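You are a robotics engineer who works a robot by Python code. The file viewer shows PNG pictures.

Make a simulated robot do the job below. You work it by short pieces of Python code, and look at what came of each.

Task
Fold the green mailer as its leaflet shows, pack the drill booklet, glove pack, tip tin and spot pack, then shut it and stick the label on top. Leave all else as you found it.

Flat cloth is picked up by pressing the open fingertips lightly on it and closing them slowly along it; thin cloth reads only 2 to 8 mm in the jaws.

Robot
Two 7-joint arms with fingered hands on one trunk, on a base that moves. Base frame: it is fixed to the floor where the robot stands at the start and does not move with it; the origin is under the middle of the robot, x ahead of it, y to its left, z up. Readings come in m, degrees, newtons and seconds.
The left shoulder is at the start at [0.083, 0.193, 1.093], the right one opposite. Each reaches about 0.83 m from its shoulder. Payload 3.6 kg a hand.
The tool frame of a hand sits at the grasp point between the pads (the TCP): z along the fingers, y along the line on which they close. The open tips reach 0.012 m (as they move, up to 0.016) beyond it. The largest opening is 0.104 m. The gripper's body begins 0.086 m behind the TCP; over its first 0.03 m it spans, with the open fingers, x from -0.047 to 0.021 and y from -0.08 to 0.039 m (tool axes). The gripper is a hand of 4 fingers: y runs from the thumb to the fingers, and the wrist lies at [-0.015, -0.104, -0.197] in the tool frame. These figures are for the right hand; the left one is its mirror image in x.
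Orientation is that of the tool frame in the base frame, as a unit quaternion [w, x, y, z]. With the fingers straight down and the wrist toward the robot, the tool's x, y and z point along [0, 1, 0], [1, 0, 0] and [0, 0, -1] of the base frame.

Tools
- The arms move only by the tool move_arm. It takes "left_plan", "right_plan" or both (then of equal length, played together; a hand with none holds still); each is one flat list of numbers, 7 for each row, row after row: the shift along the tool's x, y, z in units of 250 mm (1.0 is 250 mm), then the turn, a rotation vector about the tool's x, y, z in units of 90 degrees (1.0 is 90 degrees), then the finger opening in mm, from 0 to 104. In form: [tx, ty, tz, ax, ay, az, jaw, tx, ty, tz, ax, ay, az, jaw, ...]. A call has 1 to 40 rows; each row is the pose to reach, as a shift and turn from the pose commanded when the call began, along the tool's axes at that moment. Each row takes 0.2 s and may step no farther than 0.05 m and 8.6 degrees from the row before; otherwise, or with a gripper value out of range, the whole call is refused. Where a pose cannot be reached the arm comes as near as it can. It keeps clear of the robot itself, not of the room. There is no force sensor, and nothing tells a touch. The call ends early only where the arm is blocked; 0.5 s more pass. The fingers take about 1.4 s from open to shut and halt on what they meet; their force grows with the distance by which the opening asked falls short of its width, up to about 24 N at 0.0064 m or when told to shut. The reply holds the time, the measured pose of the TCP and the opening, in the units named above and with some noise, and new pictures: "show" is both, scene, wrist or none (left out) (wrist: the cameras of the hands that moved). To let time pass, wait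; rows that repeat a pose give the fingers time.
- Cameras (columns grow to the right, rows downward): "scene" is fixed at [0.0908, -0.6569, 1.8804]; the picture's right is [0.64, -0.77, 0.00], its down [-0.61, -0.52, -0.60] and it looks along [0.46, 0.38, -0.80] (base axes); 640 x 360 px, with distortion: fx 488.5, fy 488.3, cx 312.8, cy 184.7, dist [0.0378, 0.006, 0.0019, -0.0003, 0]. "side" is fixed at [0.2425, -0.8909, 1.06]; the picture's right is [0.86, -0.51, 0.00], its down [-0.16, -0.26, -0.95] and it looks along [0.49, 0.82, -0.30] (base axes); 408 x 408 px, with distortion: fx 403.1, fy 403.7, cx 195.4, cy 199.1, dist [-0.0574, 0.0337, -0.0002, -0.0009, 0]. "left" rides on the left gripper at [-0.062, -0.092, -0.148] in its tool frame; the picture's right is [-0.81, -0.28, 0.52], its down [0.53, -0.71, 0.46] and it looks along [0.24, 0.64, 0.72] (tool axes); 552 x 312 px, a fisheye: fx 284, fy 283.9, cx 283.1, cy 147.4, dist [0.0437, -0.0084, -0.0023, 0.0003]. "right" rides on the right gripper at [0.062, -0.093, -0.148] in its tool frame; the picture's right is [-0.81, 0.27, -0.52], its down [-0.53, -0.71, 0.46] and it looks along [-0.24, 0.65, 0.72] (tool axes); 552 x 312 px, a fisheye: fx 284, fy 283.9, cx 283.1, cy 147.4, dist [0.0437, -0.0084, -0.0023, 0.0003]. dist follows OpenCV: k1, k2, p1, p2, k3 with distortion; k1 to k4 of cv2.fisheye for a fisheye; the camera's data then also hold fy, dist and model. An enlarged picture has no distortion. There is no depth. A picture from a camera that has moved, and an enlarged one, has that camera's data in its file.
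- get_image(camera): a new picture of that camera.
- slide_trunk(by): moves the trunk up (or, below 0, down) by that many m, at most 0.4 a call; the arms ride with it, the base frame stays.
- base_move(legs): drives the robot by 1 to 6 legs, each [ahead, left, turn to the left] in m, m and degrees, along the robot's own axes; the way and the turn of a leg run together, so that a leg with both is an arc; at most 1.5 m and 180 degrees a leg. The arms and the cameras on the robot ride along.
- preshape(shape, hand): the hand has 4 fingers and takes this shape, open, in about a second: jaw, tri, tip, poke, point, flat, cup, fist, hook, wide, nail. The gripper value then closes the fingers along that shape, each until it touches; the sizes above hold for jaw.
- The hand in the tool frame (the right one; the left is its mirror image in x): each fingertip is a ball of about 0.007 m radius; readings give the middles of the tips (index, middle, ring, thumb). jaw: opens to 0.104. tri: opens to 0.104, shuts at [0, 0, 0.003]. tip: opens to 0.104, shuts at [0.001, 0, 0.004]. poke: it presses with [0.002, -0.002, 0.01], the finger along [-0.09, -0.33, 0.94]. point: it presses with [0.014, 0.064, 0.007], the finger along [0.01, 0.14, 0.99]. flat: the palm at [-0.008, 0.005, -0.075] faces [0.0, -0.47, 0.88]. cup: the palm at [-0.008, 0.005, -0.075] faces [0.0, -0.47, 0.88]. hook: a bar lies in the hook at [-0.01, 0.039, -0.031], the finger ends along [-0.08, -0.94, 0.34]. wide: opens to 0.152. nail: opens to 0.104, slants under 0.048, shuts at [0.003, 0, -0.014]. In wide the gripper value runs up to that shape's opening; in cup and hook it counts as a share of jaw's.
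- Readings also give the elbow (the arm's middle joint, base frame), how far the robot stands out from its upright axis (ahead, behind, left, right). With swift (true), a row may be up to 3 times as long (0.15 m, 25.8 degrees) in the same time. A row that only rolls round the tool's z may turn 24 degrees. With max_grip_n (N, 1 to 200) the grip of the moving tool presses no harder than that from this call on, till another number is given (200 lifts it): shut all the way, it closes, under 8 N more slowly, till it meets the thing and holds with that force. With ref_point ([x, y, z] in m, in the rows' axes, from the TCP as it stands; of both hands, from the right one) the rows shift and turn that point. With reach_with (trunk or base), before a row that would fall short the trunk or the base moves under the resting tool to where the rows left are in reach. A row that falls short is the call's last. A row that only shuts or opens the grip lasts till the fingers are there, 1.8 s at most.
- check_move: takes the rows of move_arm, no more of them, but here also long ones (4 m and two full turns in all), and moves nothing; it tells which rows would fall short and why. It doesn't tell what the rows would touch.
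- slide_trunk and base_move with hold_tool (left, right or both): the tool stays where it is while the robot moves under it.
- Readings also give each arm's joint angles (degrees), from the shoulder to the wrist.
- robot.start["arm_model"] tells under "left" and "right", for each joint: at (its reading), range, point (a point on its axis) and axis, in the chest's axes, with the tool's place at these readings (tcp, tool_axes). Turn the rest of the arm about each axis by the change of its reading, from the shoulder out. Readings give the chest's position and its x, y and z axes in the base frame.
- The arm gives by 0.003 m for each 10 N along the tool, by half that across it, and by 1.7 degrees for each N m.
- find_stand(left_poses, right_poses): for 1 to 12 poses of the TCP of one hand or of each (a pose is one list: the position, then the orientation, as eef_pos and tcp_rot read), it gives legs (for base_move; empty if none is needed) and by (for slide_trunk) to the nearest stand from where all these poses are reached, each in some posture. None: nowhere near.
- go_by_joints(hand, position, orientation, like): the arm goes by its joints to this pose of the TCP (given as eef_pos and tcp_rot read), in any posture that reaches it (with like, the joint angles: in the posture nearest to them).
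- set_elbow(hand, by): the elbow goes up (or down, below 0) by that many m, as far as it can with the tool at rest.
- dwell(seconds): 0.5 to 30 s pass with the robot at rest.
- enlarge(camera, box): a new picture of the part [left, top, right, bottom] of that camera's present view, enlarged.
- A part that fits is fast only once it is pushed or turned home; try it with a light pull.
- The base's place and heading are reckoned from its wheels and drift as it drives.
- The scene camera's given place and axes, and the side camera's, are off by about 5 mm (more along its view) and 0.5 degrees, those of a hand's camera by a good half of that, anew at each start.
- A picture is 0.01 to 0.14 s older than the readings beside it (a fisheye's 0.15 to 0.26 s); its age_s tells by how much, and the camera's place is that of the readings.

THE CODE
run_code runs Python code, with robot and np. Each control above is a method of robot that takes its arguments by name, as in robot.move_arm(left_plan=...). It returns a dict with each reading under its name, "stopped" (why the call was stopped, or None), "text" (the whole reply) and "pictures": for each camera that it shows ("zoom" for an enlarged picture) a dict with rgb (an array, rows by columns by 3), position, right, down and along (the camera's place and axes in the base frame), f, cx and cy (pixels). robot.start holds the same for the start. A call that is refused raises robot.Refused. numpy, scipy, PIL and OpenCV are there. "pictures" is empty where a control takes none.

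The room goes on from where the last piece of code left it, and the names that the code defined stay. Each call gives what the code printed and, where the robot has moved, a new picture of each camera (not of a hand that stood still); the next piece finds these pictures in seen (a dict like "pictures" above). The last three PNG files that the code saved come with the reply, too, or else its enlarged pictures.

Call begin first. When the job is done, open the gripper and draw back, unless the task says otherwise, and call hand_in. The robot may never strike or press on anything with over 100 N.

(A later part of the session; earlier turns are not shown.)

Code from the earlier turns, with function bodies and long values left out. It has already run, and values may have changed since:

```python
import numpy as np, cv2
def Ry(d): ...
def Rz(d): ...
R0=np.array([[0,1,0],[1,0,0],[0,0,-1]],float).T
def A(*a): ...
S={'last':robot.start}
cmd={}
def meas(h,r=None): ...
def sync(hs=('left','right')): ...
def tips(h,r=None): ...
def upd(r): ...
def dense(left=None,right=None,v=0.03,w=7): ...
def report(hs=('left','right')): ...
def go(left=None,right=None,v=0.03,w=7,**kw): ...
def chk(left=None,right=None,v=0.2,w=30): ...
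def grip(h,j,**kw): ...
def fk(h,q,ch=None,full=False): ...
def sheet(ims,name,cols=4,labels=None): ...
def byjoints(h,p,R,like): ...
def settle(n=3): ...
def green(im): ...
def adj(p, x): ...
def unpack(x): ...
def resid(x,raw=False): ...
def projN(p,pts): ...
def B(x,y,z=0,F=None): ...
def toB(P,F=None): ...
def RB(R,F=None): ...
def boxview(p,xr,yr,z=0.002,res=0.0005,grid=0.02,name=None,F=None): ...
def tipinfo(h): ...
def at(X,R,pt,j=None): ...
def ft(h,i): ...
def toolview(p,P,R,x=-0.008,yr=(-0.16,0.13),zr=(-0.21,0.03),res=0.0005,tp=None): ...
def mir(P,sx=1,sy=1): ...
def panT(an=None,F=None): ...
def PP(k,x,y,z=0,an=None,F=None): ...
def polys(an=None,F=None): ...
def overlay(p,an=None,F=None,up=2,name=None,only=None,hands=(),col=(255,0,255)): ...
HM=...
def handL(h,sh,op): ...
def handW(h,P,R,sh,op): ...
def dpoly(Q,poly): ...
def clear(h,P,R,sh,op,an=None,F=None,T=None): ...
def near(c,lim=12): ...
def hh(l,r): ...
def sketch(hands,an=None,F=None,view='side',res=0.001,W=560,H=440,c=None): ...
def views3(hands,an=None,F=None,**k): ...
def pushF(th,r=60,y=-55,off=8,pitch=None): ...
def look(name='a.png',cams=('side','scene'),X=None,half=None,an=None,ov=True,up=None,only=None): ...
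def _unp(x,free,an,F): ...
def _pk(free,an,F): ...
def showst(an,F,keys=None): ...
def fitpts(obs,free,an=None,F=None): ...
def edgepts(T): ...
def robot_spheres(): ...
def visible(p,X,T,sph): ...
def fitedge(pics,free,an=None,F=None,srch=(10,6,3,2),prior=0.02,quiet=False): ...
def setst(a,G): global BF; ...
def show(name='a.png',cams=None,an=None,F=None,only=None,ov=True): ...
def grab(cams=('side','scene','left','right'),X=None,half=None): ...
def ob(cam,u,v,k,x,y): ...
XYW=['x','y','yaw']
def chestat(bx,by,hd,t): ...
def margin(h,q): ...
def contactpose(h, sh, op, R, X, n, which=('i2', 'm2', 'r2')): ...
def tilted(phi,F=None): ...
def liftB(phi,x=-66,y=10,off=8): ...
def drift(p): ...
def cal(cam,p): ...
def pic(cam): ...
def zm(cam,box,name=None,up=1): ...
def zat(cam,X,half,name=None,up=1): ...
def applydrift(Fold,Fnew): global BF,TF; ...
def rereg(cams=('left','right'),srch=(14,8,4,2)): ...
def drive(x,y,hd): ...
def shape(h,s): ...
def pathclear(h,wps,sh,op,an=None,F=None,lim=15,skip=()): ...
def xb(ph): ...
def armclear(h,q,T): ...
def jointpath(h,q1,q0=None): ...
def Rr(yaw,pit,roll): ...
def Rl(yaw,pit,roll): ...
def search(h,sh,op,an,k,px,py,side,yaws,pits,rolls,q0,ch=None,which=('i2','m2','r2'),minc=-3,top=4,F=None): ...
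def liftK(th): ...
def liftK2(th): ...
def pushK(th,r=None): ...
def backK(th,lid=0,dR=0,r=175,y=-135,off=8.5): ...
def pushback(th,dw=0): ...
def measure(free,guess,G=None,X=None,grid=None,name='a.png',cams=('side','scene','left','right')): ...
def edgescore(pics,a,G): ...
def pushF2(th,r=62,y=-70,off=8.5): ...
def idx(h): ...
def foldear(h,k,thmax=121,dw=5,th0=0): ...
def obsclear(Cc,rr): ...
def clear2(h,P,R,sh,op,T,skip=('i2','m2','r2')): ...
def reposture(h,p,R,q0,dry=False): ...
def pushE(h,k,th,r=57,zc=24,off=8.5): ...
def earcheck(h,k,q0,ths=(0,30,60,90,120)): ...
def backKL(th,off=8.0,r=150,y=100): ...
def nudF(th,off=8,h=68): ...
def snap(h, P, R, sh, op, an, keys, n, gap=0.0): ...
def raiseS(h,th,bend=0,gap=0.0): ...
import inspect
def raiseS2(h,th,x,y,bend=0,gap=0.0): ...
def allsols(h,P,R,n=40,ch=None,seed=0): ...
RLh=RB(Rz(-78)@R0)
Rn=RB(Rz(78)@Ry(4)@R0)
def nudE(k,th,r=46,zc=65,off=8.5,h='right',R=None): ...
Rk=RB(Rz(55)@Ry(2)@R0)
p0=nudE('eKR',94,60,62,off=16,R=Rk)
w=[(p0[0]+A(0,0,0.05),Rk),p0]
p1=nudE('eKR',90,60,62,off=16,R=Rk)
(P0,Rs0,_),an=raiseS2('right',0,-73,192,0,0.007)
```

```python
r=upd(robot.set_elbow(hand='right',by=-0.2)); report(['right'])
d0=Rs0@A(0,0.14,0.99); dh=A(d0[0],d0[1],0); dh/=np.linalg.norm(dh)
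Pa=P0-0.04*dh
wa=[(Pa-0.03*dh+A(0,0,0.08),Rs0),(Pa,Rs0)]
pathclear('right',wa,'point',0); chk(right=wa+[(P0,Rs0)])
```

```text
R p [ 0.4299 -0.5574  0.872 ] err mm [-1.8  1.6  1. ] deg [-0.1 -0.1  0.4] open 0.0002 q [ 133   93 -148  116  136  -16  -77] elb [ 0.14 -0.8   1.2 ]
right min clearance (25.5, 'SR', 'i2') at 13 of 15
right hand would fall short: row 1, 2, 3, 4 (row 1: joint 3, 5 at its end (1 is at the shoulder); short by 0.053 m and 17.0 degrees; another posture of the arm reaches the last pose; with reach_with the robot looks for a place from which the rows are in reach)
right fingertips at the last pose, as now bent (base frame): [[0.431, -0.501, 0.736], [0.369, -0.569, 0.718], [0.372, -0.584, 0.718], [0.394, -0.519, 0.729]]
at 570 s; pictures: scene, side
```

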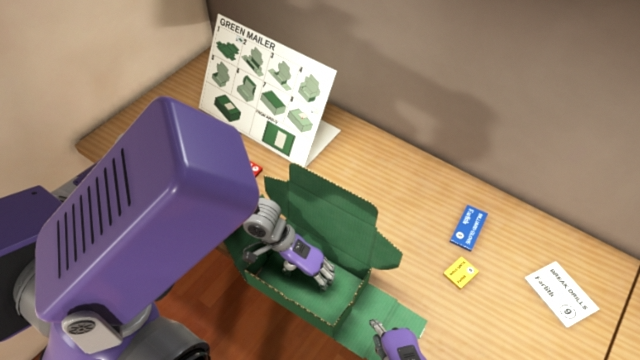

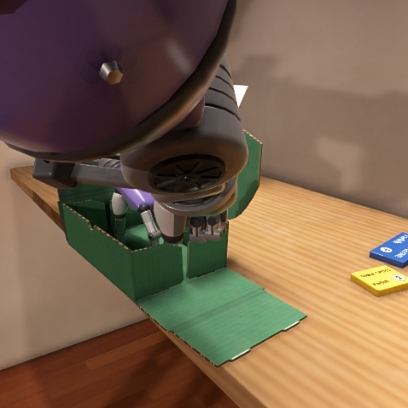

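```python
def swing(h,q):
    o='left' if h=='right' else 'right'; qa=np.array(S['last'][h+'_joint angles']); T=panT(); best=(1e9,); b2=1e9; b3=1e9; zs=[]
    sh,op=S['last'][h+'_shape'],S['last'][h+'_opening']*1000
    Co,ro,_=handW(o,*meas(o),S['last'][o+'_shape'],S['last'][o+'_opening']*1000); po=fk(o,S['last'][o+'_joint angles'],full=True)[2]
    Co=np.vstack([Co,np.linspace(po[5],po[3],8)]); ro=np.r_[ro,np.full(8,0.06)]
    for t in np.linspace(0,1,25):
        qq=qa+(q-qa)*t; P,Rq,pts,_=fk(h,qq,full=True); best=min(best,clear2(h,P,Rq,sh,op,T,()),armclear(h,qq,T))
        Cc,rr,_=handW(h,P,Rq,sh,op); b2=min(b2,(np.linalg.norm(Cc[:,None]-Co[None],axis=-1)-rr[:,None]-ro[None]).min())
        b3=min(b3,np.linalg.norm(np.vstack([Cc,np.linspace(pts[5],pts[3],8)])-A(0.2425,-0.8909,1.06),axis=1).min()); zs.append(P)
    zs=np.array(zs); return best,'other %.0f cam %.0f'%(b2*1000,b3*1000),np.round(zs.min(0),2),np.round(zs.max(0),2)
Pw=Pa-0.03*dh+A(0,0,0.12)
for q in allsols('right',Pw,Rs0,30): print(np.round(q),int(margin('right',q)),swing('right',q))
```

```text
[-18.  15.  28.  98. -46.  58.  64.] 37 ((-9.7, 'tuck', 'r1'), 'other 107 cam 160', array([ 0.35, -0.57,  0.81]), array([ 0.58, -0.32,  1.04]))
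[-10.   4.  39.  98. -61.  69.  73.] 26 ((-9.8, 'tuck', 'm0'), 'other 132 cam 160', array([ 0.35, -0.57,  0.81]), array([ 0.6 , -0.3 ,  1.15]))
[ -27.   54.   -7.   98. -156.  -49. -169.] 3 ((-8.2, 'table', 'i1'), 'other 162 cam 147', array([ 0.35, -0.64,  0.81]), array([ 0.55, -0.56,  0.87]))
[  -8.    1.   42.   98.  116.  -72. -105.] 24 ((50.2, 'tuck', 'r0'), 'other -7 cam 160', array([ 0.35, -0.57,  0.81]), array([ 0.51, -0.26,  1.01]))
[  18.  -15.   76.   98.   88. -105.  -98.] 8 ((42.8, 'tuck', 'r0'), 'other 56 cam 160', array([ 0.35, -0.57,  0.81]), array([ 0.58, -0.27,  1.18]))
[167. 110. 144.  98.  50.  61.  -7.] 3 ((55.3, 'dR', 'i2'), 'other 162 cam 160', array([-0.43, -0.72,  0.71]), array([ 0.61, -0.54,  1.73]))
[  31.   77.  -91.   98. -115.  -73.  164.] 7 ((-7.4, 'table', 'i2'), 'other 162 cam 141', array([ 0.32, -0.81,  0.74]), array([ 0.43, -0.56,  0.87]))
[ -6.  73. -45.  98.  54.  64. -10.] 46 ((50.0, 'IR', 'i2'), 'other 162 cam 144', array([ 0.35, -0.61,  0.79]), array([ 0.47, -0.56,  0.87]))
[  18.   76.  -76.   98. -118.  -70.  166.] 6 ((-8.0, 'table', 'i1'), 'other 162 cam 142', array([ 0.33, -0.79,  0.74]), array([ 0.43, -0.56,  0.87]))
at 570 s; pictures: none, as the robot has not moved
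```

```python
byjoints('right',Pw,Rs0,[-6,73,-45,98,54,64,-10]); settle(1); sync(['right']); report()
lift=[raiseS2('right',0,-73,192,0,0.007)[0],raiseS2('right',0,-73,192)[0],raiseS2('right',7,-73,192)[0],raiseS2('right',14,-73,192)[0],raiseS2('right',20,-70,198)[0]]
up=[raiseS2('right',26,-58,230,4)[0]]+[raiseS('right',t,10)[0] for t in (32,45,60,70,80,90)]
chk(right=[(Pa,Rs0)]+lift+up)
D=dense(right=[(Pa,Rs0)]+lift+up,v=0.005)['right']; print(min(clear('right',p,R,'point',0)['table'] for p,R,j in D))
```

```text
R p [ 0.346  -0.5702  0.807 ] err mm [0. 0. 0.] deg [0. 0. 0.] open 0.0002 q [ -6  73 -46  98  54  64 -10] elb [ 0.09 -0.78  1.11]
L p [ 0.4796 -0.2958  0.7748] err mm [ 1.3 -3.2  7.8] deg [-0.5 -0.3  0.2] open 0.0801 q [  89   28 -105   92   69  -29   -4] elb [0.34 0.04 1.1 ]
R p [ 0.3462 -0.5702  0.807 ] err mm [0. 0. 0.] deg [0. 0. 0.] open 0.0002 q [ -6  73 -46  98  54  64 -10] elb [ 0.09 -0.78  1.11]
every row is in reach
right fingertips at the last pose, as now bent (base frame): [[0.487, -0.428, 0.891], [0.519, -0.515, 0.899], [0.534, -0.519, 0.902], [0.487, -0.469, 0.896]]
(np.float64(1.8), np.str_('i2'))
at 575 s; pictures: scene, right, side
```

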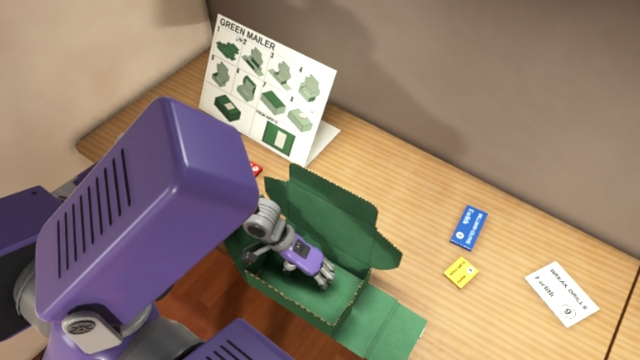

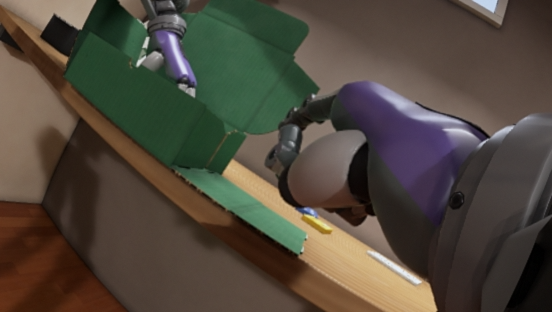

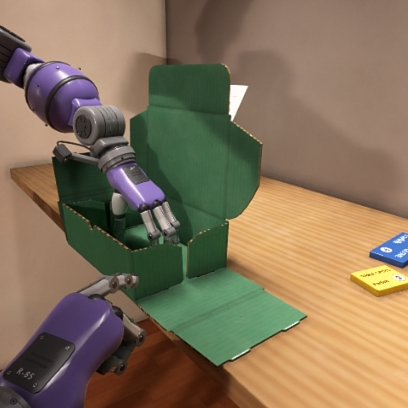

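```python
go(right=[(Pa,Rs0)],v=0.02,quiet=True); go(right=lift[:1],v=0.008)
print(np.round(toB(tips('right')[0])*1000,1))
go(right=lift[1:],v=0.004); report(['left'])
measure(XYW+['SR','BR'],{'SR':20},X=B(0,-0.1,0.03))
```

```text
R p [ 0.408  -0.5344  0.6868] err mm [ 1.6 -1.  -0.3] deg [ 0.  -0.1 -0.2] open 0.0002 q [ 16  46 -52  63  37  61   5] elb [ 0.11 -0.69  0.99]
[ -71.1 -193.6  -25.9]
R p [ 0.4165 -0.5452  0.7266] err mm [ 1.5 -0.6  1.3] deg [ 0.1 -0.5 -0.4] open 0.0002 q [ 20  56 -55  70  31  59  12] elb [ 0.13 -0.73  1.03]
L p [ 0.4797 -0.2958  0.7748] err mm [ 1.4 -3.2  7.8] deg [-0.3 -0.3  0.3] open 0.0802 q [  89   28 -105   92   69  -29   -4] elb [0.34 0.04 1.1 ]
Traceback (most recent call last):
  File "code97", line 4, in <module>
    measure(XYW+['SR','BR'],{'SR':20},X=B(0,-0.1,0.03))
    ~~~~~~~^^^^^^^^^^^^^^^^^^^^^^^^^^^^^^^^^^^^^^^^^^^^
  File "code62", line 18, in measure
    pics=grab(cams,X=X); best=None
  File "code37", line 12, in zat
    p=cal(cam,P0[cam]) if cam in('scene','side') else pic(cam)
              ~~^^^^^
IndexError: only integers, slices (`:`), ellipsis (`...`), numpy.newaxis (`None`) and integer or boolean arrays are valid indices
at 582 s; pictures: scene, right, side
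```

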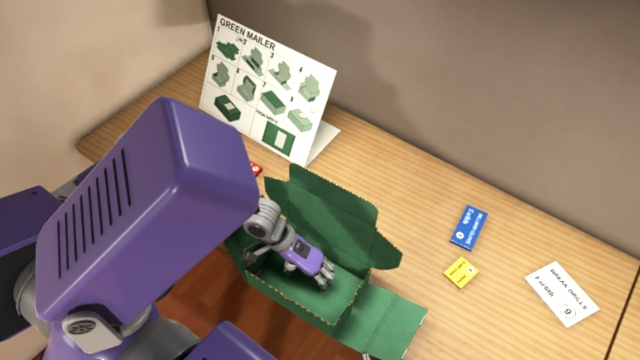

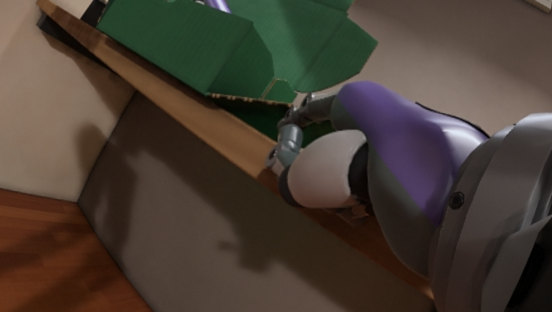

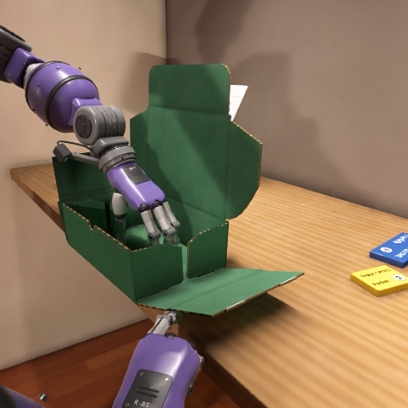

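```python
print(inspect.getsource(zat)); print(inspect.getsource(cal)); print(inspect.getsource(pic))
import dis,types
used=set()
def gl(c):
    s={i.argval for i in dis.get_instructions(c) if i.opname in('LOAD_GLOBAL',)}
    for k in c.co_consts:
        if isinstance(k,types.CodeType): s|=gl(k)
    return s
for k,v in list(globals().items()):
    if isinstance(v,types.FunctionType) and v.__globals__ is globals(): used|=gl(v.__code__)
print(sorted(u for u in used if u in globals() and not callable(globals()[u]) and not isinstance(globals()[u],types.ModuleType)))
P0={c:robot.get_image(camera=c)['pictures'][c] for c in('scene','side')}
measure(XYW+['SR','BR'],{'SR':20},X=B(0,-0.1,0.03))
```

```text
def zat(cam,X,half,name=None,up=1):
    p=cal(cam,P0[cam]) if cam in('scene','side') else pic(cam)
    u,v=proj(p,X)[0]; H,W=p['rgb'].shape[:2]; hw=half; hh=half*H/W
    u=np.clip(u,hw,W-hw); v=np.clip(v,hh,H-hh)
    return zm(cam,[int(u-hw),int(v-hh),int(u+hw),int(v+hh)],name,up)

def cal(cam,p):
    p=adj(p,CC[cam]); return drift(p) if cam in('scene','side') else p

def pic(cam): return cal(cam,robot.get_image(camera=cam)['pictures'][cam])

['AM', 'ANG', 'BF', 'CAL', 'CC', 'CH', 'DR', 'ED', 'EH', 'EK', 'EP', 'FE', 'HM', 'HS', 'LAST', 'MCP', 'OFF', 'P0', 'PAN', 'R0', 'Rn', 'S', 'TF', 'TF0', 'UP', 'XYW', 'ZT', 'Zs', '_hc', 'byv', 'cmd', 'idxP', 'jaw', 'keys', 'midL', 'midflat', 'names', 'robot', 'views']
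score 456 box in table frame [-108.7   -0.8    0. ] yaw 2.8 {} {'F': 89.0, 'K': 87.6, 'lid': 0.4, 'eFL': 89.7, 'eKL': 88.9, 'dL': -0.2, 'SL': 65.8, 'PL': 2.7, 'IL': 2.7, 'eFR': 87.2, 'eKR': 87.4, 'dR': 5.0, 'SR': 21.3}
at 582 s; pictures: a.png
```

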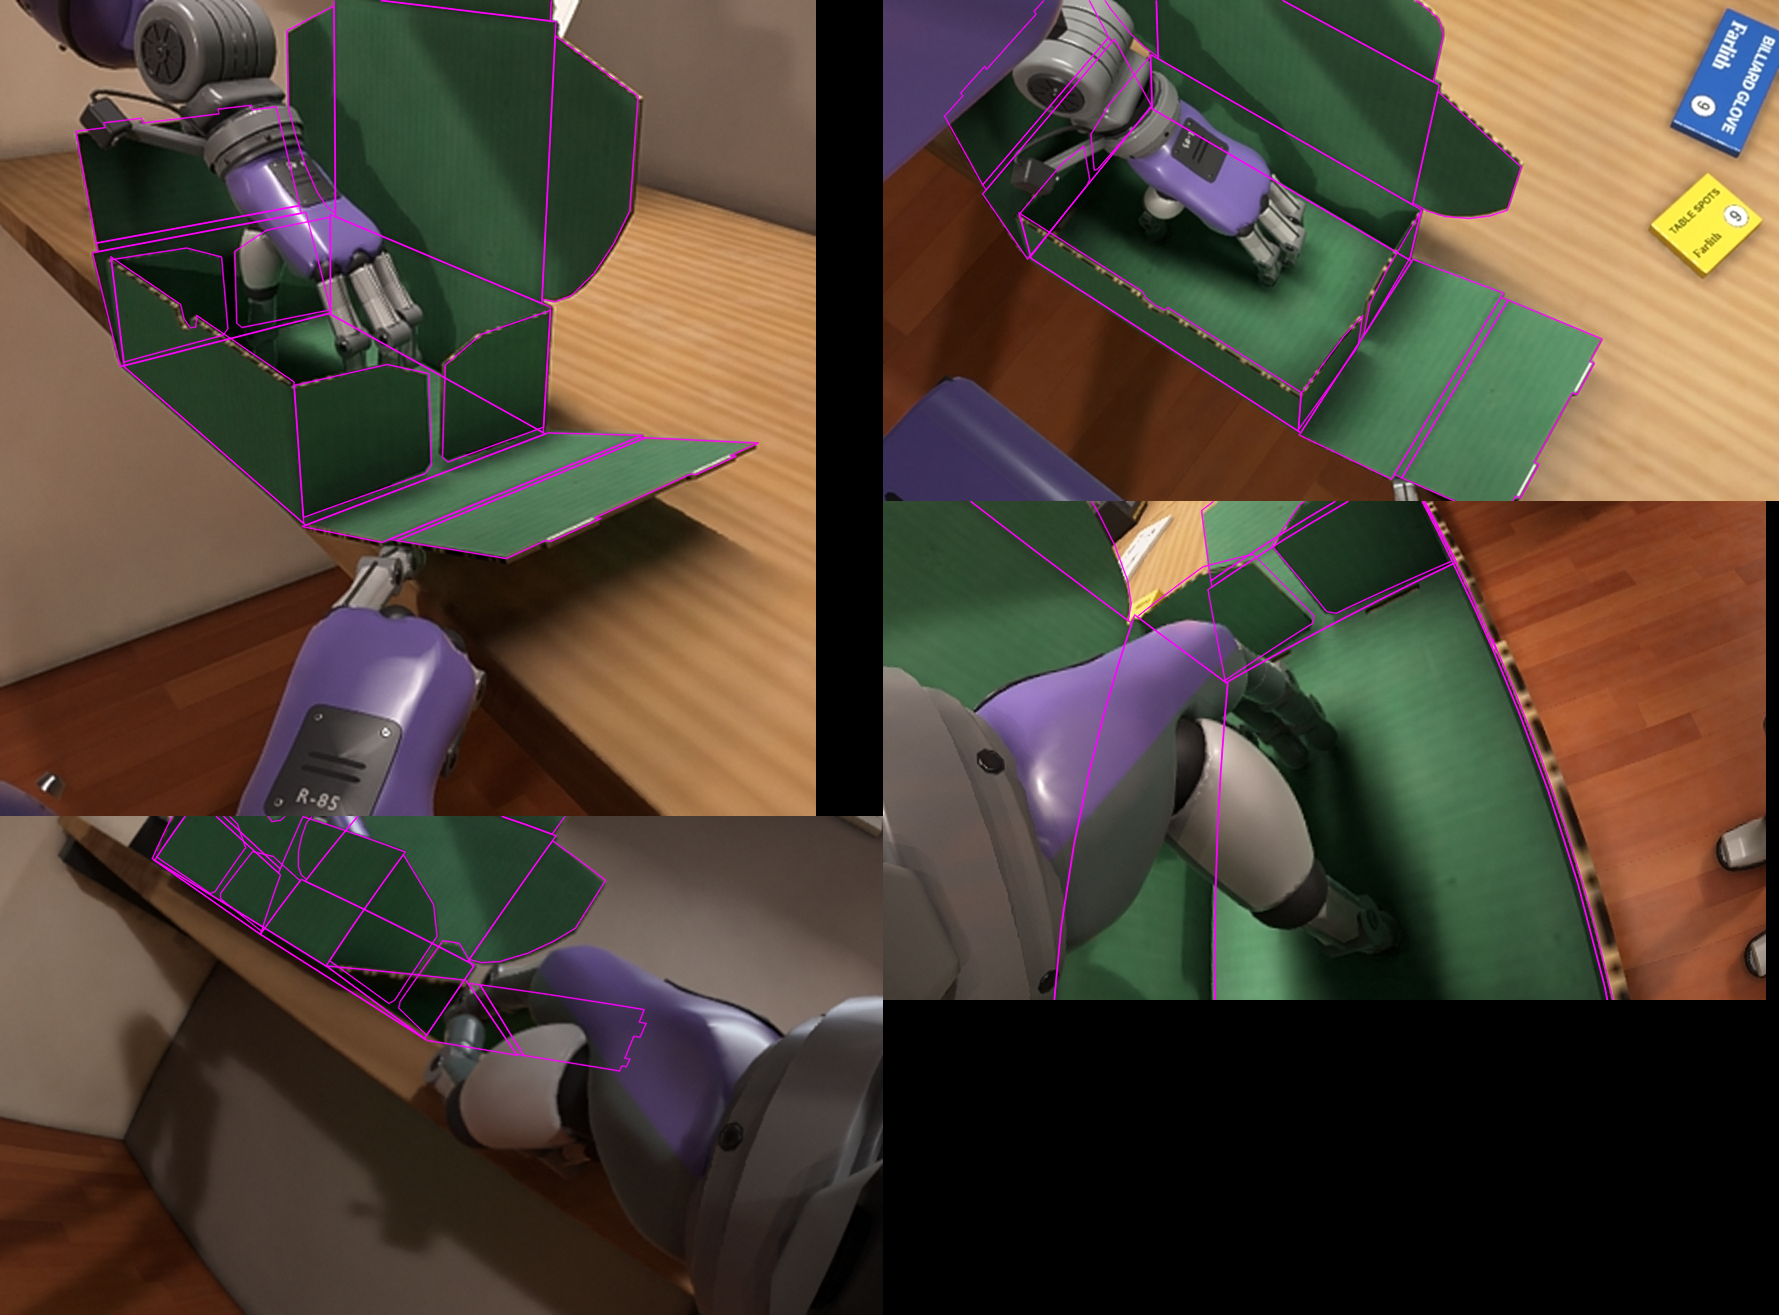

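```python
go(right=up[:5],v=0.008); report(['left'])
measure(XYW+['SR','BR','dR'],{'SR':68,'PR':4,'IR':4},X=B(0,-0.08,0.06))
```

```text
R p [ 0.5023 -0.5232  0.8487] err mm [-0.1 -1.4  1.8] deg [ 0.2 -0.1 -0.2] open 0.0002 q [ 70  56 -73  59 -24  78  63] elb [ 0.27 -0.72  1.09]
L p [ 0.4796 -0.2957  0.7751] err mm [ 1.3 -3.1  8.1] deg [-0.8 -0.5  0.1] open 0.0797 q [  89   29 -105   92   69  -28   -5] elb [0.34 0.04 1.1 ]
score 405 box in table frame [-108.7   -0.9    0. ] yaw 2.5 {} {'F': 89.0, 'K': 87.6, 'lid': 0.4, 'eFL': 89.7, 'eKL': 88.9, 'dL': -0.2, 'SL': 65.8, 'PL': 2.7, 'IL': 2.7, 'eFR': 87.2, 'eKR': 87.4, 'dR': 2.9, 'SR': 71.3, 'PR': 0.3, 'IR': 0.3}
at 587 s; pictures: scene, right, side, a.png
```

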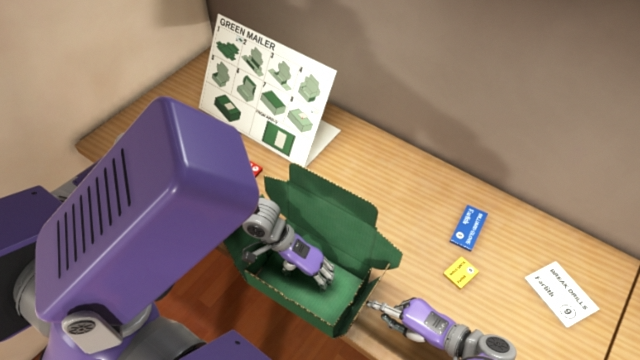

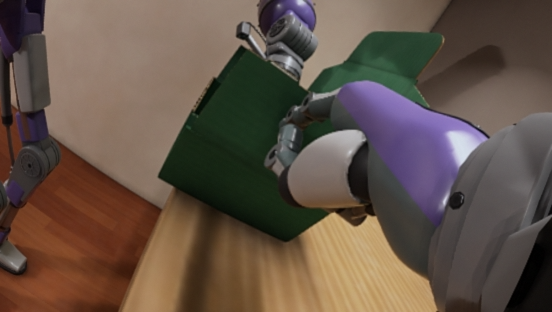

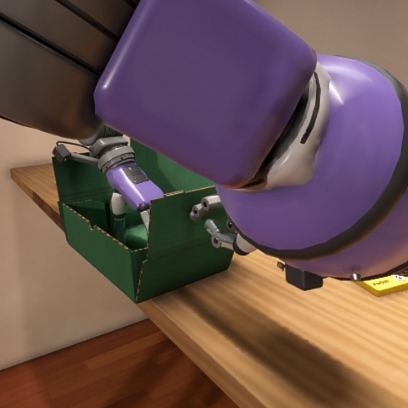

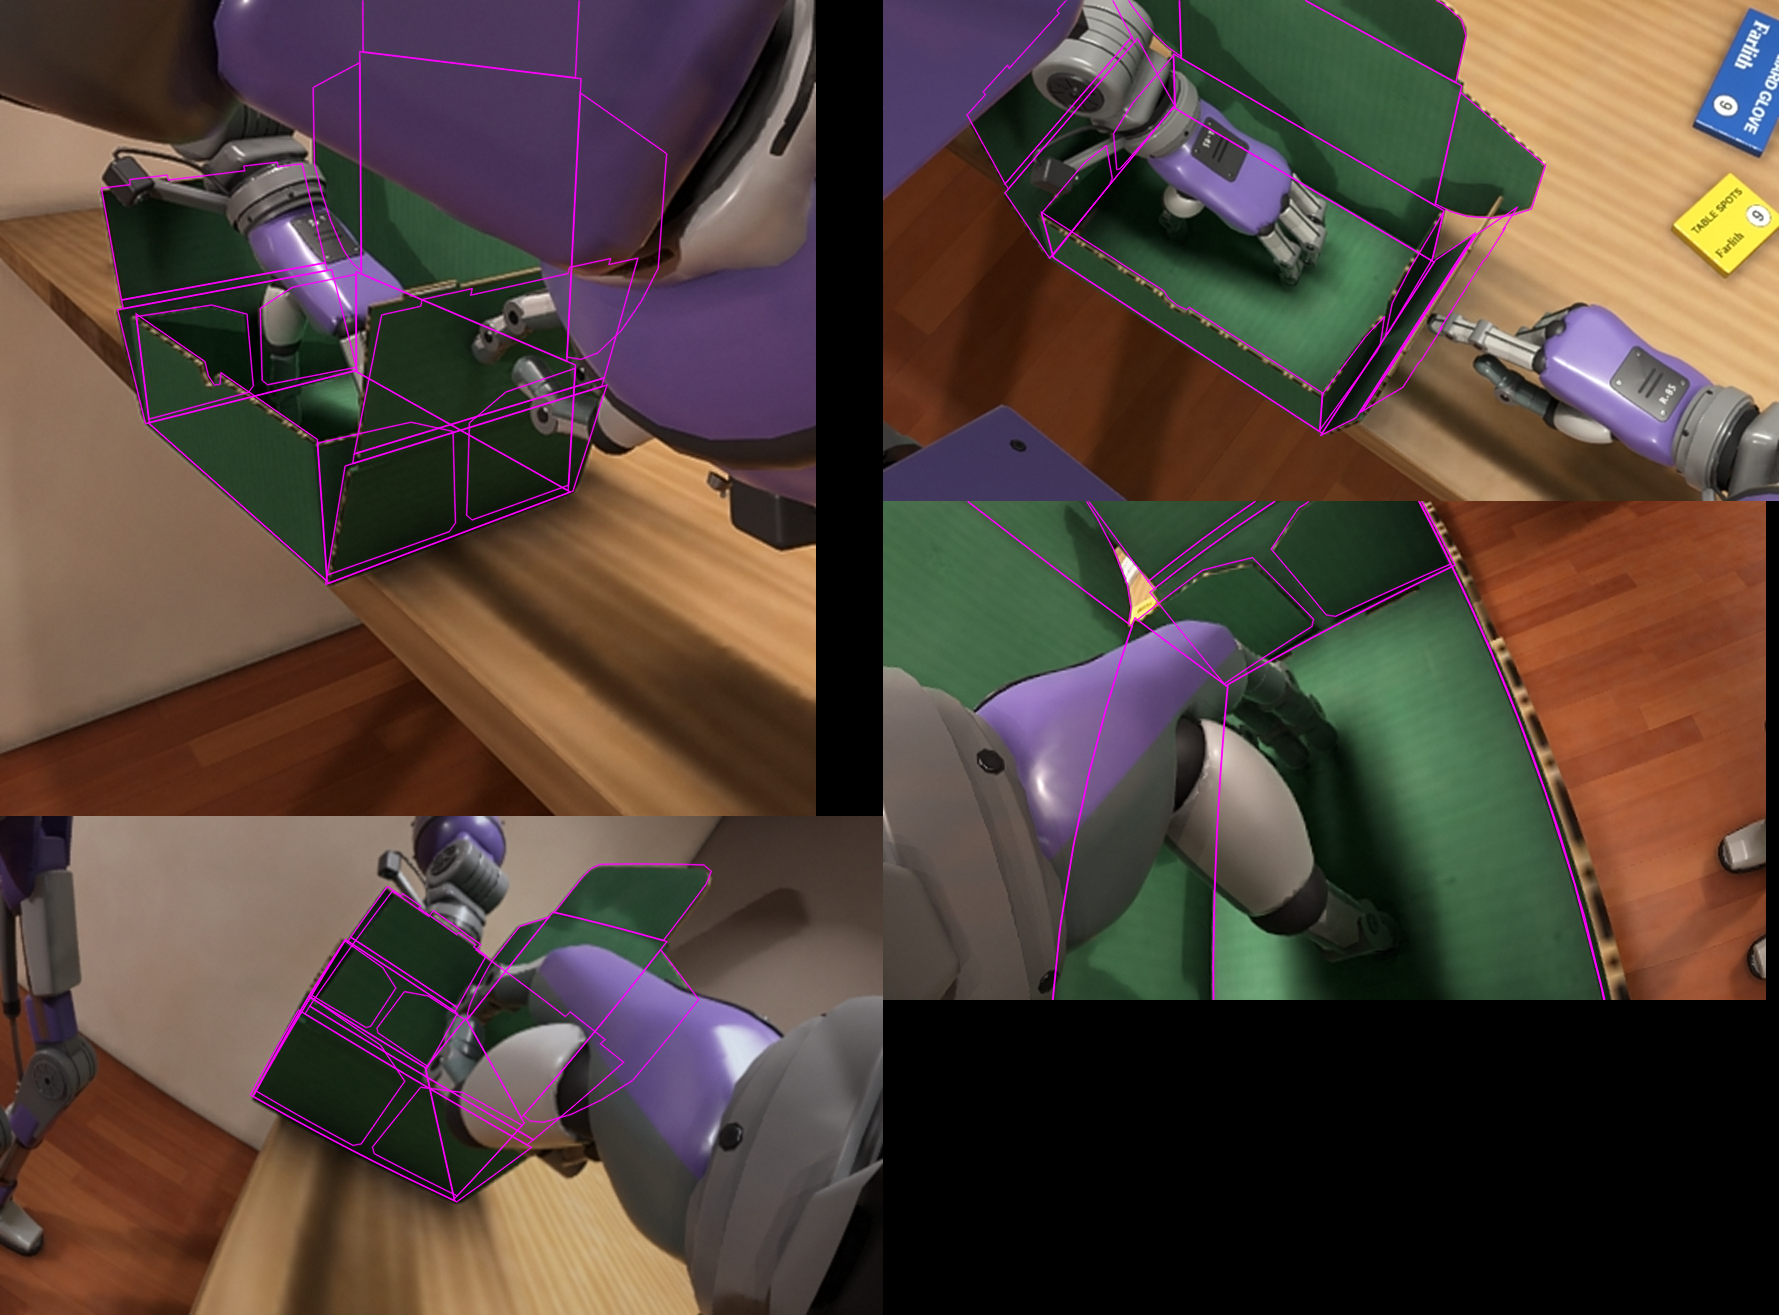

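```python
go(right=[raiseS('right',t,b)[0] for t,b in((80,10),(90,12),(90,22))],v=0.005); report(['left'])
measure(XYW+['SR','BR','eFR','eKR'],{'SR':90,'PR':10,'IR':10,'eFR':90,'eKR':90,'dR':5},X=B(0,-0.06,0.06),name='b.png')
upd(robot.dwell(seconds=6))
go(right=[raiseS('right',t,b)[0] for t,b in((85,10),(72,5),(62,3))]+[raiseS('right',62,3,0.025)[0]],v=0.01)
measure(XYW+['SR','BR','eFR','eKR','F','K'],{'SR':66,'PR':2.5,'IR':2.5},X=B(0,-0.06,0.06))
```

```text
R p [ 0.5024 -0.4694  0.8548] err mm [ 0.6 -2.7  0.7] deg [-0.  -0.1 -0.4] open 0.0002 q [ 71  54 -74  67 -27  72  67] elb [ 0.28 -0.71  1.09]
L p [ 0.4795 -0.2958  0.7748] err mm [ 1.2 -3.2  7.8] deg [-0.8 -0.2  0.2] open 0.0794 q [  89   28 -105   92   69  -28   -5] elb [0.34 0.04 1.1 ]
score 372 box in table frame [-109.    -2.5    0. ] yaw 2.8 {} {'F': 89.0, 'K': 87.6, 'lid': 0.4, 'eFL': 89.7, 'eKL': 88.9, 'dL': -0.2, 'SL': 65.8, 'PL': 2.7, 'IL': 2.7, 'eFR': 81.5, 'eKR': 94.8, 'dR': 5.0, 'SR': 89.5, 'PR': 12.0, 'IR': 12.0}
R p [ 0.4948 -0.5691  0.8249] err mm [ 0.2 -1.5  1.1] deg [-0.  -0.3 -0.1] open 0.0961 q [ 65  56 -73  49 -18  82  56] elb [ 0.26 -0.72  1.08]
score 392 box in table frame [-109.1   -0.3    0. ] yaw 2.5 {} {'F': 88.8, 'K': 87.0, 'lid': 0.4, 'eFL': 89.7, 'eKL': 88.9, 'dL': -0.2, 'SL': 65.8, 'PL': 2.7, 'IL': 2.7, 'eFR': 89.1, 'eKR': 92.0, 'dR': 5.0, 'SR': 66.4, 'PR': 1.7, 'IR': 1.7}
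at 599 s; pictures: scene, right, side, b.png, a.png
```

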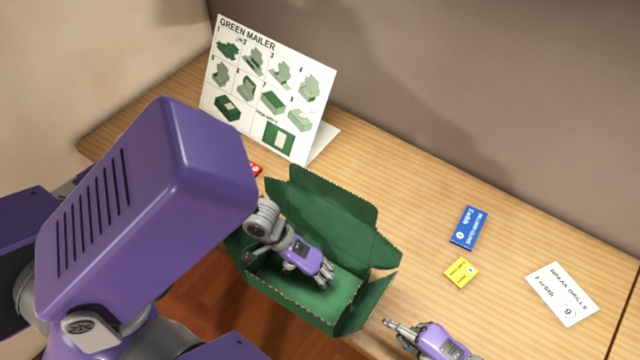

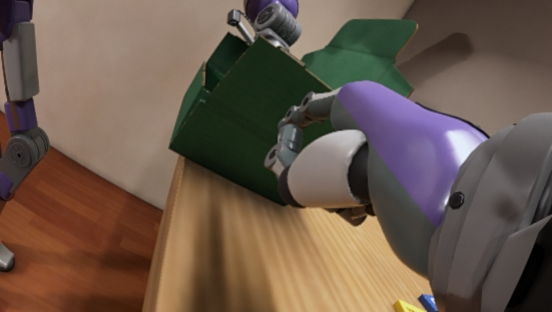

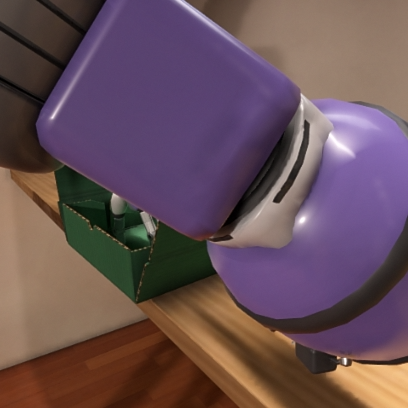

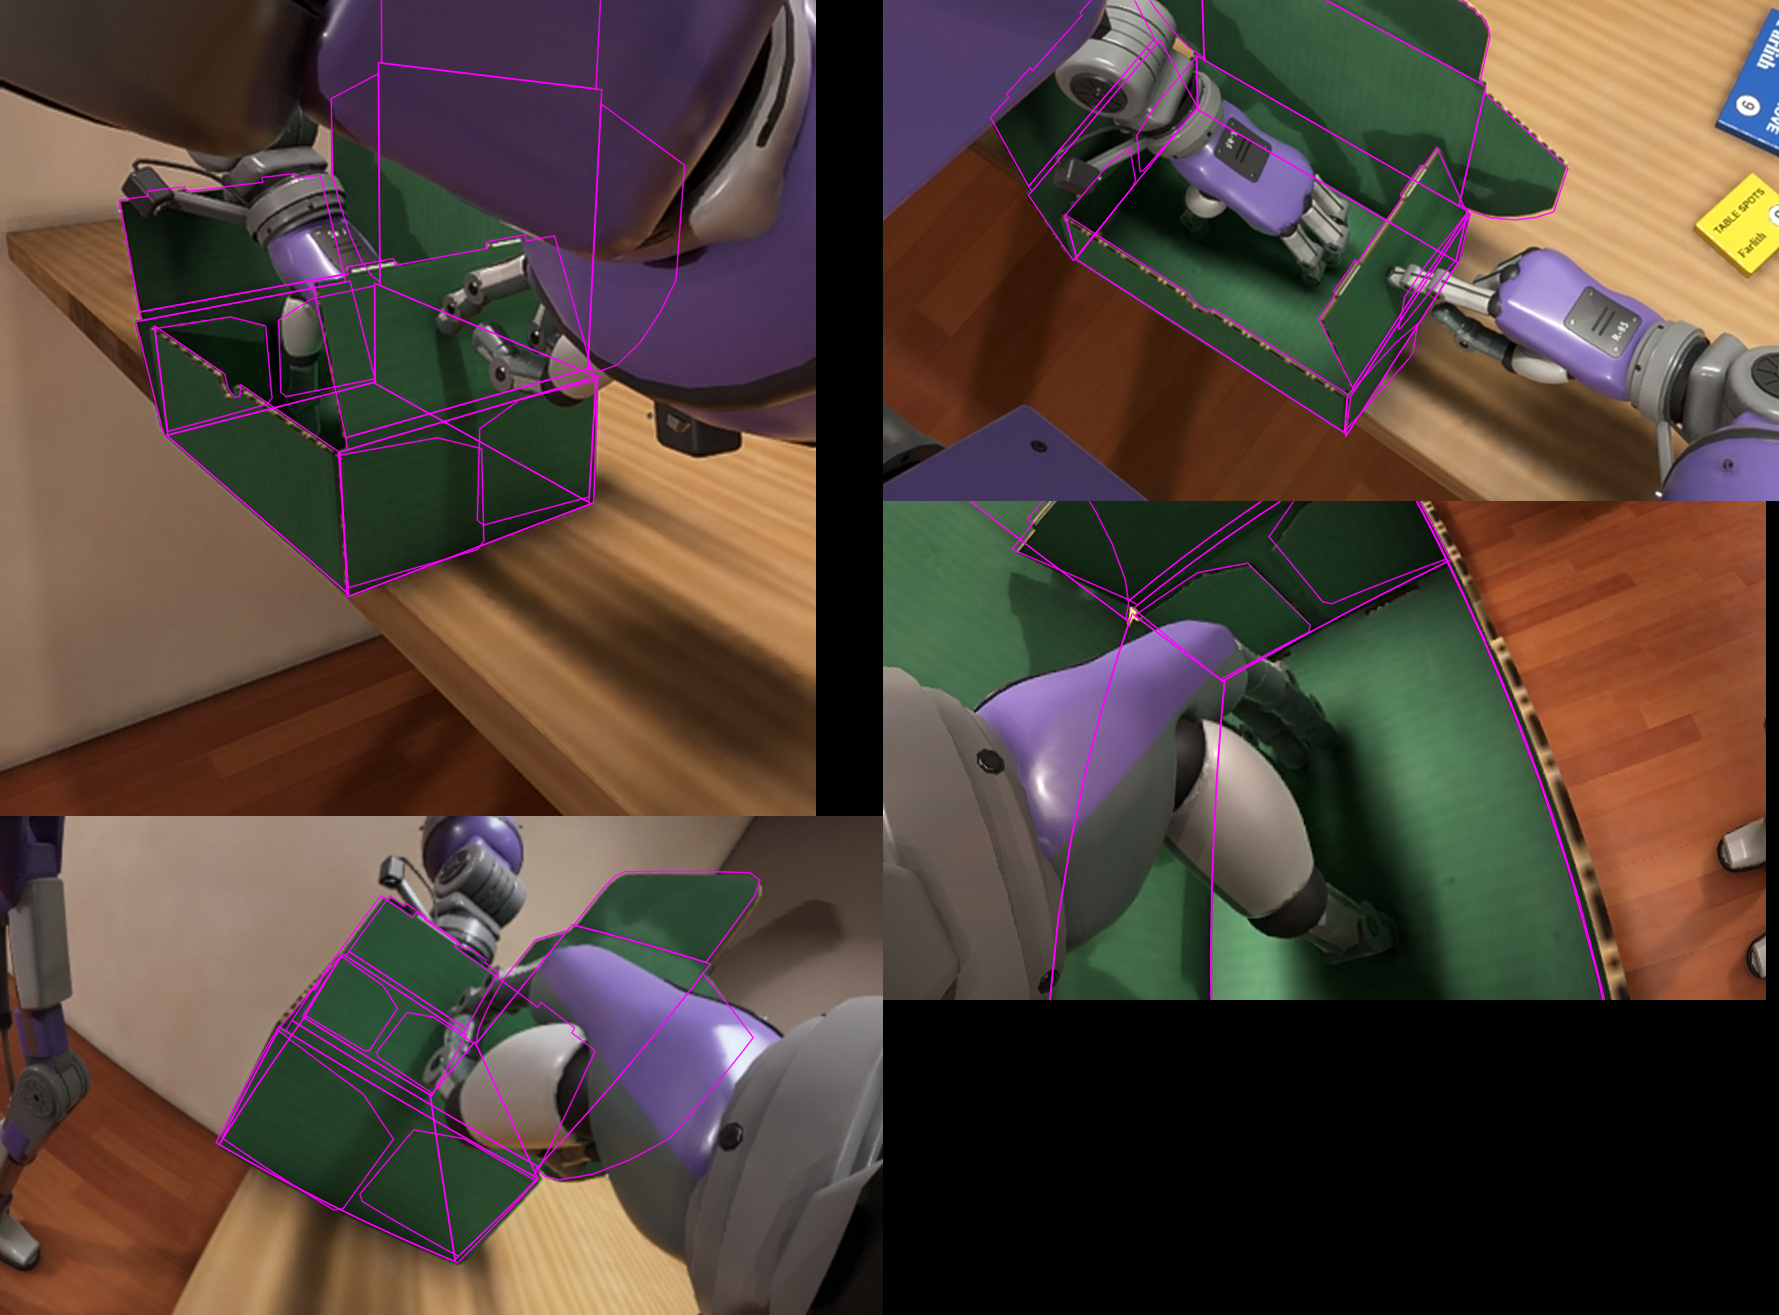

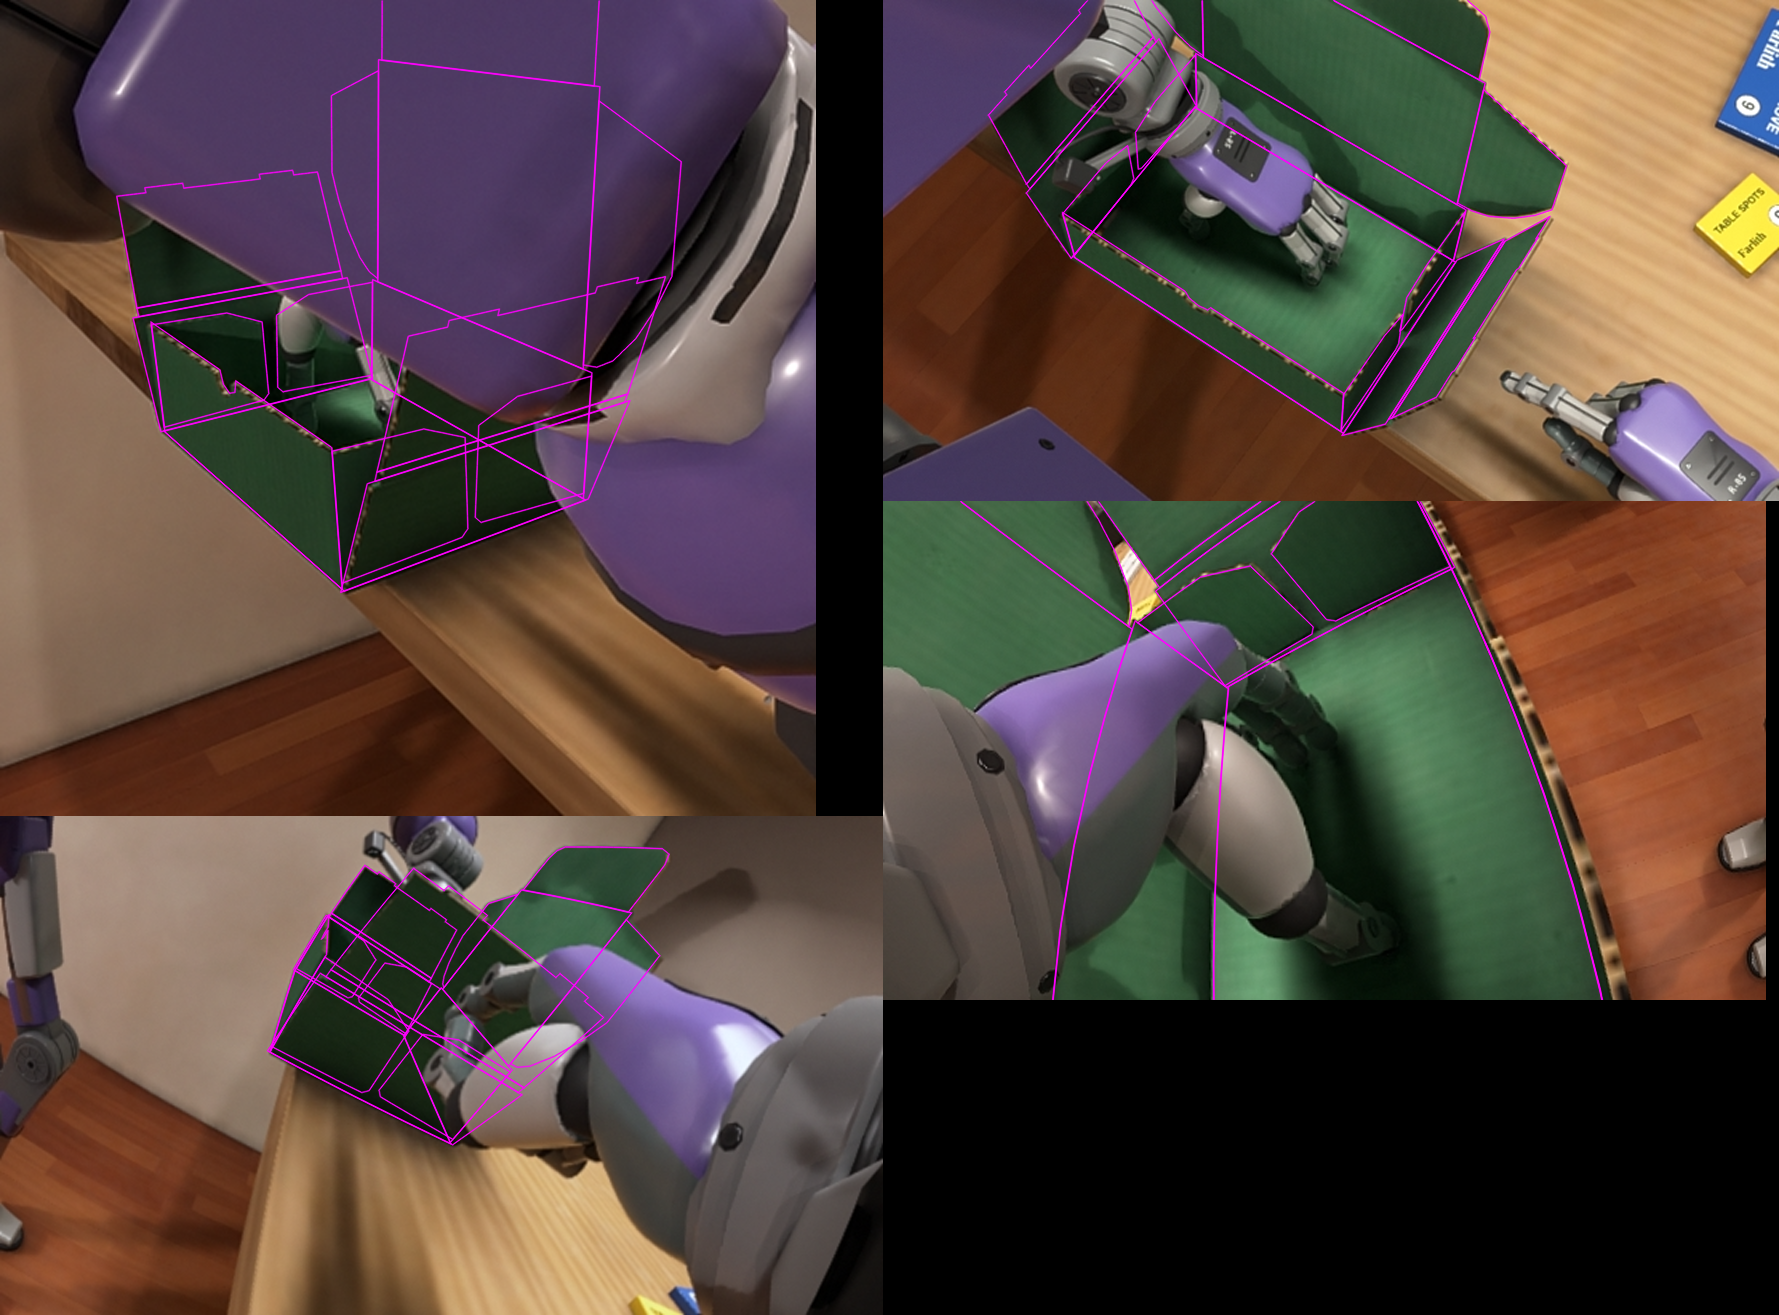

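```python
from scipy.optimize import brentq
def tipyz(op,f):
    M=HM['jaw']; ks=sorted(M); return np.array([np.interp(op,ks,[M[k][f][2][b] for k in ks]) for b in range(3)])/1000
def rollpose(h,beta,r=60,zt=None,Sa=90,op=None,pit=None,xc=-8,tg=0.0,yaw=90,fg=0.0):
    s=1 if h=='left' else -1; n_='L' if s>0 else 'R'; an={'S'+n_:Sa,'P'+n_:beta/2,'I'+n_:beta/2}
    Fp=toB(PP('I'+n_,0,s*(209.5+r),-8-fg,an)); uz=lambda X:A(-s*X[1],X[2])
    if op is None:
        Th=toB(PP('S'+n_,0,s*(124+zt),-8.5-tg,an)); d=uz(Fp)-uz(Th); L=np.linalg.norm(d)
        op=brentq(lambda o:np.linalg.norm((tipyz(o,'m')-tipyz(o,'t'))[1:])-L,0,104) if L>0.0131 else 0
        pit=-np.degrees(np.arctan2(d[1],d[0]))-np.degrees(np.arctan2(*(tipyz(op,'m')-tipyz(op,'t'))[[2,1]]))
    R=RB(Rz(-s*yaw)@Ry(pit)@R0); m=tipyz(op,'m'); m[0]=0
    P=B(xc/1000,Fp[1],Fp[2])-R@m
    return (P,R,op),an,pit
RP=[]
for Sa,b in ((62,3),(75,6),(86,10),(90,20),(90,35),(90,50),(90,65),(90,80)):
    w_,an,pit=rollpose('right',b,60,Sa=Sa,op=74,pit=np.interp(Sa,[62,90],[-44,-36])); RP.append((w_,an,pit))
for b,zt in ((92,46),(105,41),(120,36),(135,31),(150,27),(165,24),(180,22)):
    RP.append(rollpose('right',b,60,zt))
PLh2=B(-0.002,0.036,0.013)
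for (P,R,op),an,pit in RP:
    print({k:v for k,v in an.items() if k[0]!='P'},'op %.0f pit %.0f'%(op,pit),np.round(toB(P)*1000),near(clear('right',P,R,'jaw',op,an),10),hh((PLh2,RLh,'jaw',52),(P,R,'jaw',op)),'|',near(clear('left',PLh2,RLh,'jaw',52,an),20))
sheet([sketch({'right':(RP[i][0][0],RP[i][0][1],'jaw',RP[i][0][2]),'left':(PLh2,RLh,'jaw',52)},RP[i][1],view='front',res=0.0008,c=(0,-0.07,0.13)) for i in (0,4,8,10,12,14)],'a.png') if False else None
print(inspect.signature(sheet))
```

```text
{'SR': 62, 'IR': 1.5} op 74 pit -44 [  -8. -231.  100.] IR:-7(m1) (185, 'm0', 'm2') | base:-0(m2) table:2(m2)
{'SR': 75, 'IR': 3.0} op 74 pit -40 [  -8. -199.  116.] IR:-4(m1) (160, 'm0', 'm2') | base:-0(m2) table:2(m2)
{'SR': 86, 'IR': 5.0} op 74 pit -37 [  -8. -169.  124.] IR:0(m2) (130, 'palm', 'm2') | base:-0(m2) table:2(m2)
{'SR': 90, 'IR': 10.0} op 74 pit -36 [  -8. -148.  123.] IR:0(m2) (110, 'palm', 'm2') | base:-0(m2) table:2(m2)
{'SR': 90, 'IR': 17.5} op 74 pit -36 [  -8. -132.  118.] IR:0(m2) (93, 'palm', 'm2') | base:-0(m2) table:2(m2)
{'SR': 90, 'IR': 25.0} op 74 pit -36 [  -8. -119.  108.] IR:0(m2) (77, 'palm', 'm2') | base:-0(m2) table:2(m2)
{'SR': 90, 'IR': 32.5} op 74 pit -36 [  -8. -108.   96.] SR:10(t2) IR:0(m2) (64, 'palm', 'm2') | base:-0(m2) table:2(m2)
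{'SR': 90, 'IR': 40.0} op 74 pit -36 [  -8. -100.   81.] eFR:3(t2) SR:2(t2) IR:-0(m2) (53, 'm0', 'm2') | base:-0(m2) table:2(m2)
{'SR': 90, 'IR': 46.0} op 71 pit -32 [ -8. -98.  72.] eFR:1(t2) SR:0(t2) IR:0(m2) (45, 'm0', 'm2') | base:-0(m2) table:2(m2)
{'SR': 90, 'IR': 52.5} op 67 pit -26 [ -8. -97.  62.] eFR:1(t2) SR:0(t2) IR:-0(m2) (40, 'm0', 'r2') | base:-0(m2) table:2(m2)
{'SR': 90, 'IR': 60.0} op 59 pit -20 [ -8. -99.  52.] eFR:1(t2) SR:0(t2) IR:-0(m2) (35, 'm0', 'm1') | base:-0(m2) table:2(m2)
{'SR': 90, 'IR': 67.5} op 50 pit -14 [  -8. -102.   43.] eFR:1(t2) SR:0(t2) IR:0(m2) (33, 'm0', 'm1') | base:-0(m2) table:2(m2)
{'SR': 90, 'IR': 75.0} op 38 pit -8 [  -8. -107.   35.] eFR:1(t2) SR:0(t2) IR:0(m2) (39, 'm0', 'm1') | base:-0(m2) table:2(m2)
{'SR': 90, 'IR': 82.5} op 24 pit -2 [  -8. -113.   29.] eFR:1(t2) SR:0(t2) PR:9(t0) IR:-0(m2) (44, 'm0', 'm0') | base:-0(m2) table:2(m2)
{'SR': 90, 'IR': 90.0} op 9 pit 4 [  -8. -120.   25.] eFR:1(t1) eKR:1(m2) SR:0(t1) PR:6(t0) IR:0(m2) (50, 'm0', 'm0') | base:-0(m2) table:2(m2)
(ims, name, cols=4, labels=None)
at 599 s; pictures: none, as the robot has not moved
```

```python
pl=cmd['left'][0]
go(left=[(pl+A(0,0,0.022),RLh)],v=0.01,quiet=True); grip('left',52,quiet=True)
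go(left=[(PLh2+A(0,0,0.015),RLh)],v=0.01,quiet=True); print(armclear('left',S['last']['left_joint angles'],panT()))
go(left=[(PLh2+A(0,0,-0.007),RLh)],v=0.008); print(armclear('left',S['last']['left_joint angles'],panT()))
pr,Rr_=cmd['right']; go(right=[(pr+RB(np.eye(3))@A(0,-0.02,0.03),Rr_)],quiet=True); shape('right','jaw'); grip('right',74,quiet=True)
measure(XYW+['SR','BR','F','K','SL'],{},X=B(0,-0.04,0.06))
def rollpath(h,r=60,xc=-8,yaw=90):
    n_='L' if h=='left' else 'R'; s1=[]
    for Sa,b,g in ((62,3,0.015),(66,3,0),(75,6,0),(86,10,0),(90,20,0),(90,35,0),(90,50,0),(90,65,0),(90,80,0)):
        (P,R,op),an,pit=rollpose(h,b,r,Sa=Sa,op=74,pit=np.interp(Sa,[62,90],[-42,-36]),xc=xc,yaw=yaw)
        s1.append((snap(h,P,R,'jaw',op,an,['I'+n_],-panT(an)['I'+n_][0][:,2],g),R,op))
    s2=[rollpose(h,b,r,np.interp(b,[92,120,150,180],[46,36,27,22]),xc=xc,yaw=yaw)[0] for b in (94,106,114,121,127,133,139,144,149,154,158,162,166,170,174,178)]
    return s1,s2
s1,s2=rollpath('right'); print([round(x[2],1) for x in s2])
pathclear('right',s1[:1],'jaw',74); chk(right=s1+s2)
```

```text
(36, 'IL')
L p [ 0.4742 -0.2661  0.7746] err mm [ 0.5 -0.9  7.6] deg [-0.2  0.1  0. ] open 0.0524 q [  89   33 -105   94   72  -28  -10] elb [0.33 0.06 1.1 ]
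(24, 'IL')
score 441 box in table frame [-108.9   -0.6    0. ] yaw 2.7 {} {'F': 89.3, 'K': 86.6, 'lid': 0.4, 'eFL': 89.7, 'eKL': 88.9, 'dL': -0.2, 'SL': 69.6, 'PL': 2.7, 'IL': 2.7, 'eFR': 89.1, 'eKR': 92.0, 'dR': 5.0, 'SR': 66.1, 'PR': 2.0, 'IR': 2.0}
[70.5, 66.4, 62.7, 58.9, 55.1, 51.0, 46.6, 42.8, 38.7, 34.3, 30.7, 27.0, 23.3, 19.4, 15.5, 11.5]
right min clearance (28.0, 'IR', 'm1') at 2 of 3
every row is in reach
right fingertips at the last pose, as now bent (base frame): [[0.477, -0.378, 0.781], [0.494, -0.376, 0.781], [0.51, -0.373, 0.785], [0.493, -0.465, 0.787]]
at 608 s; pictures: scene, right, left, side, a.png
```

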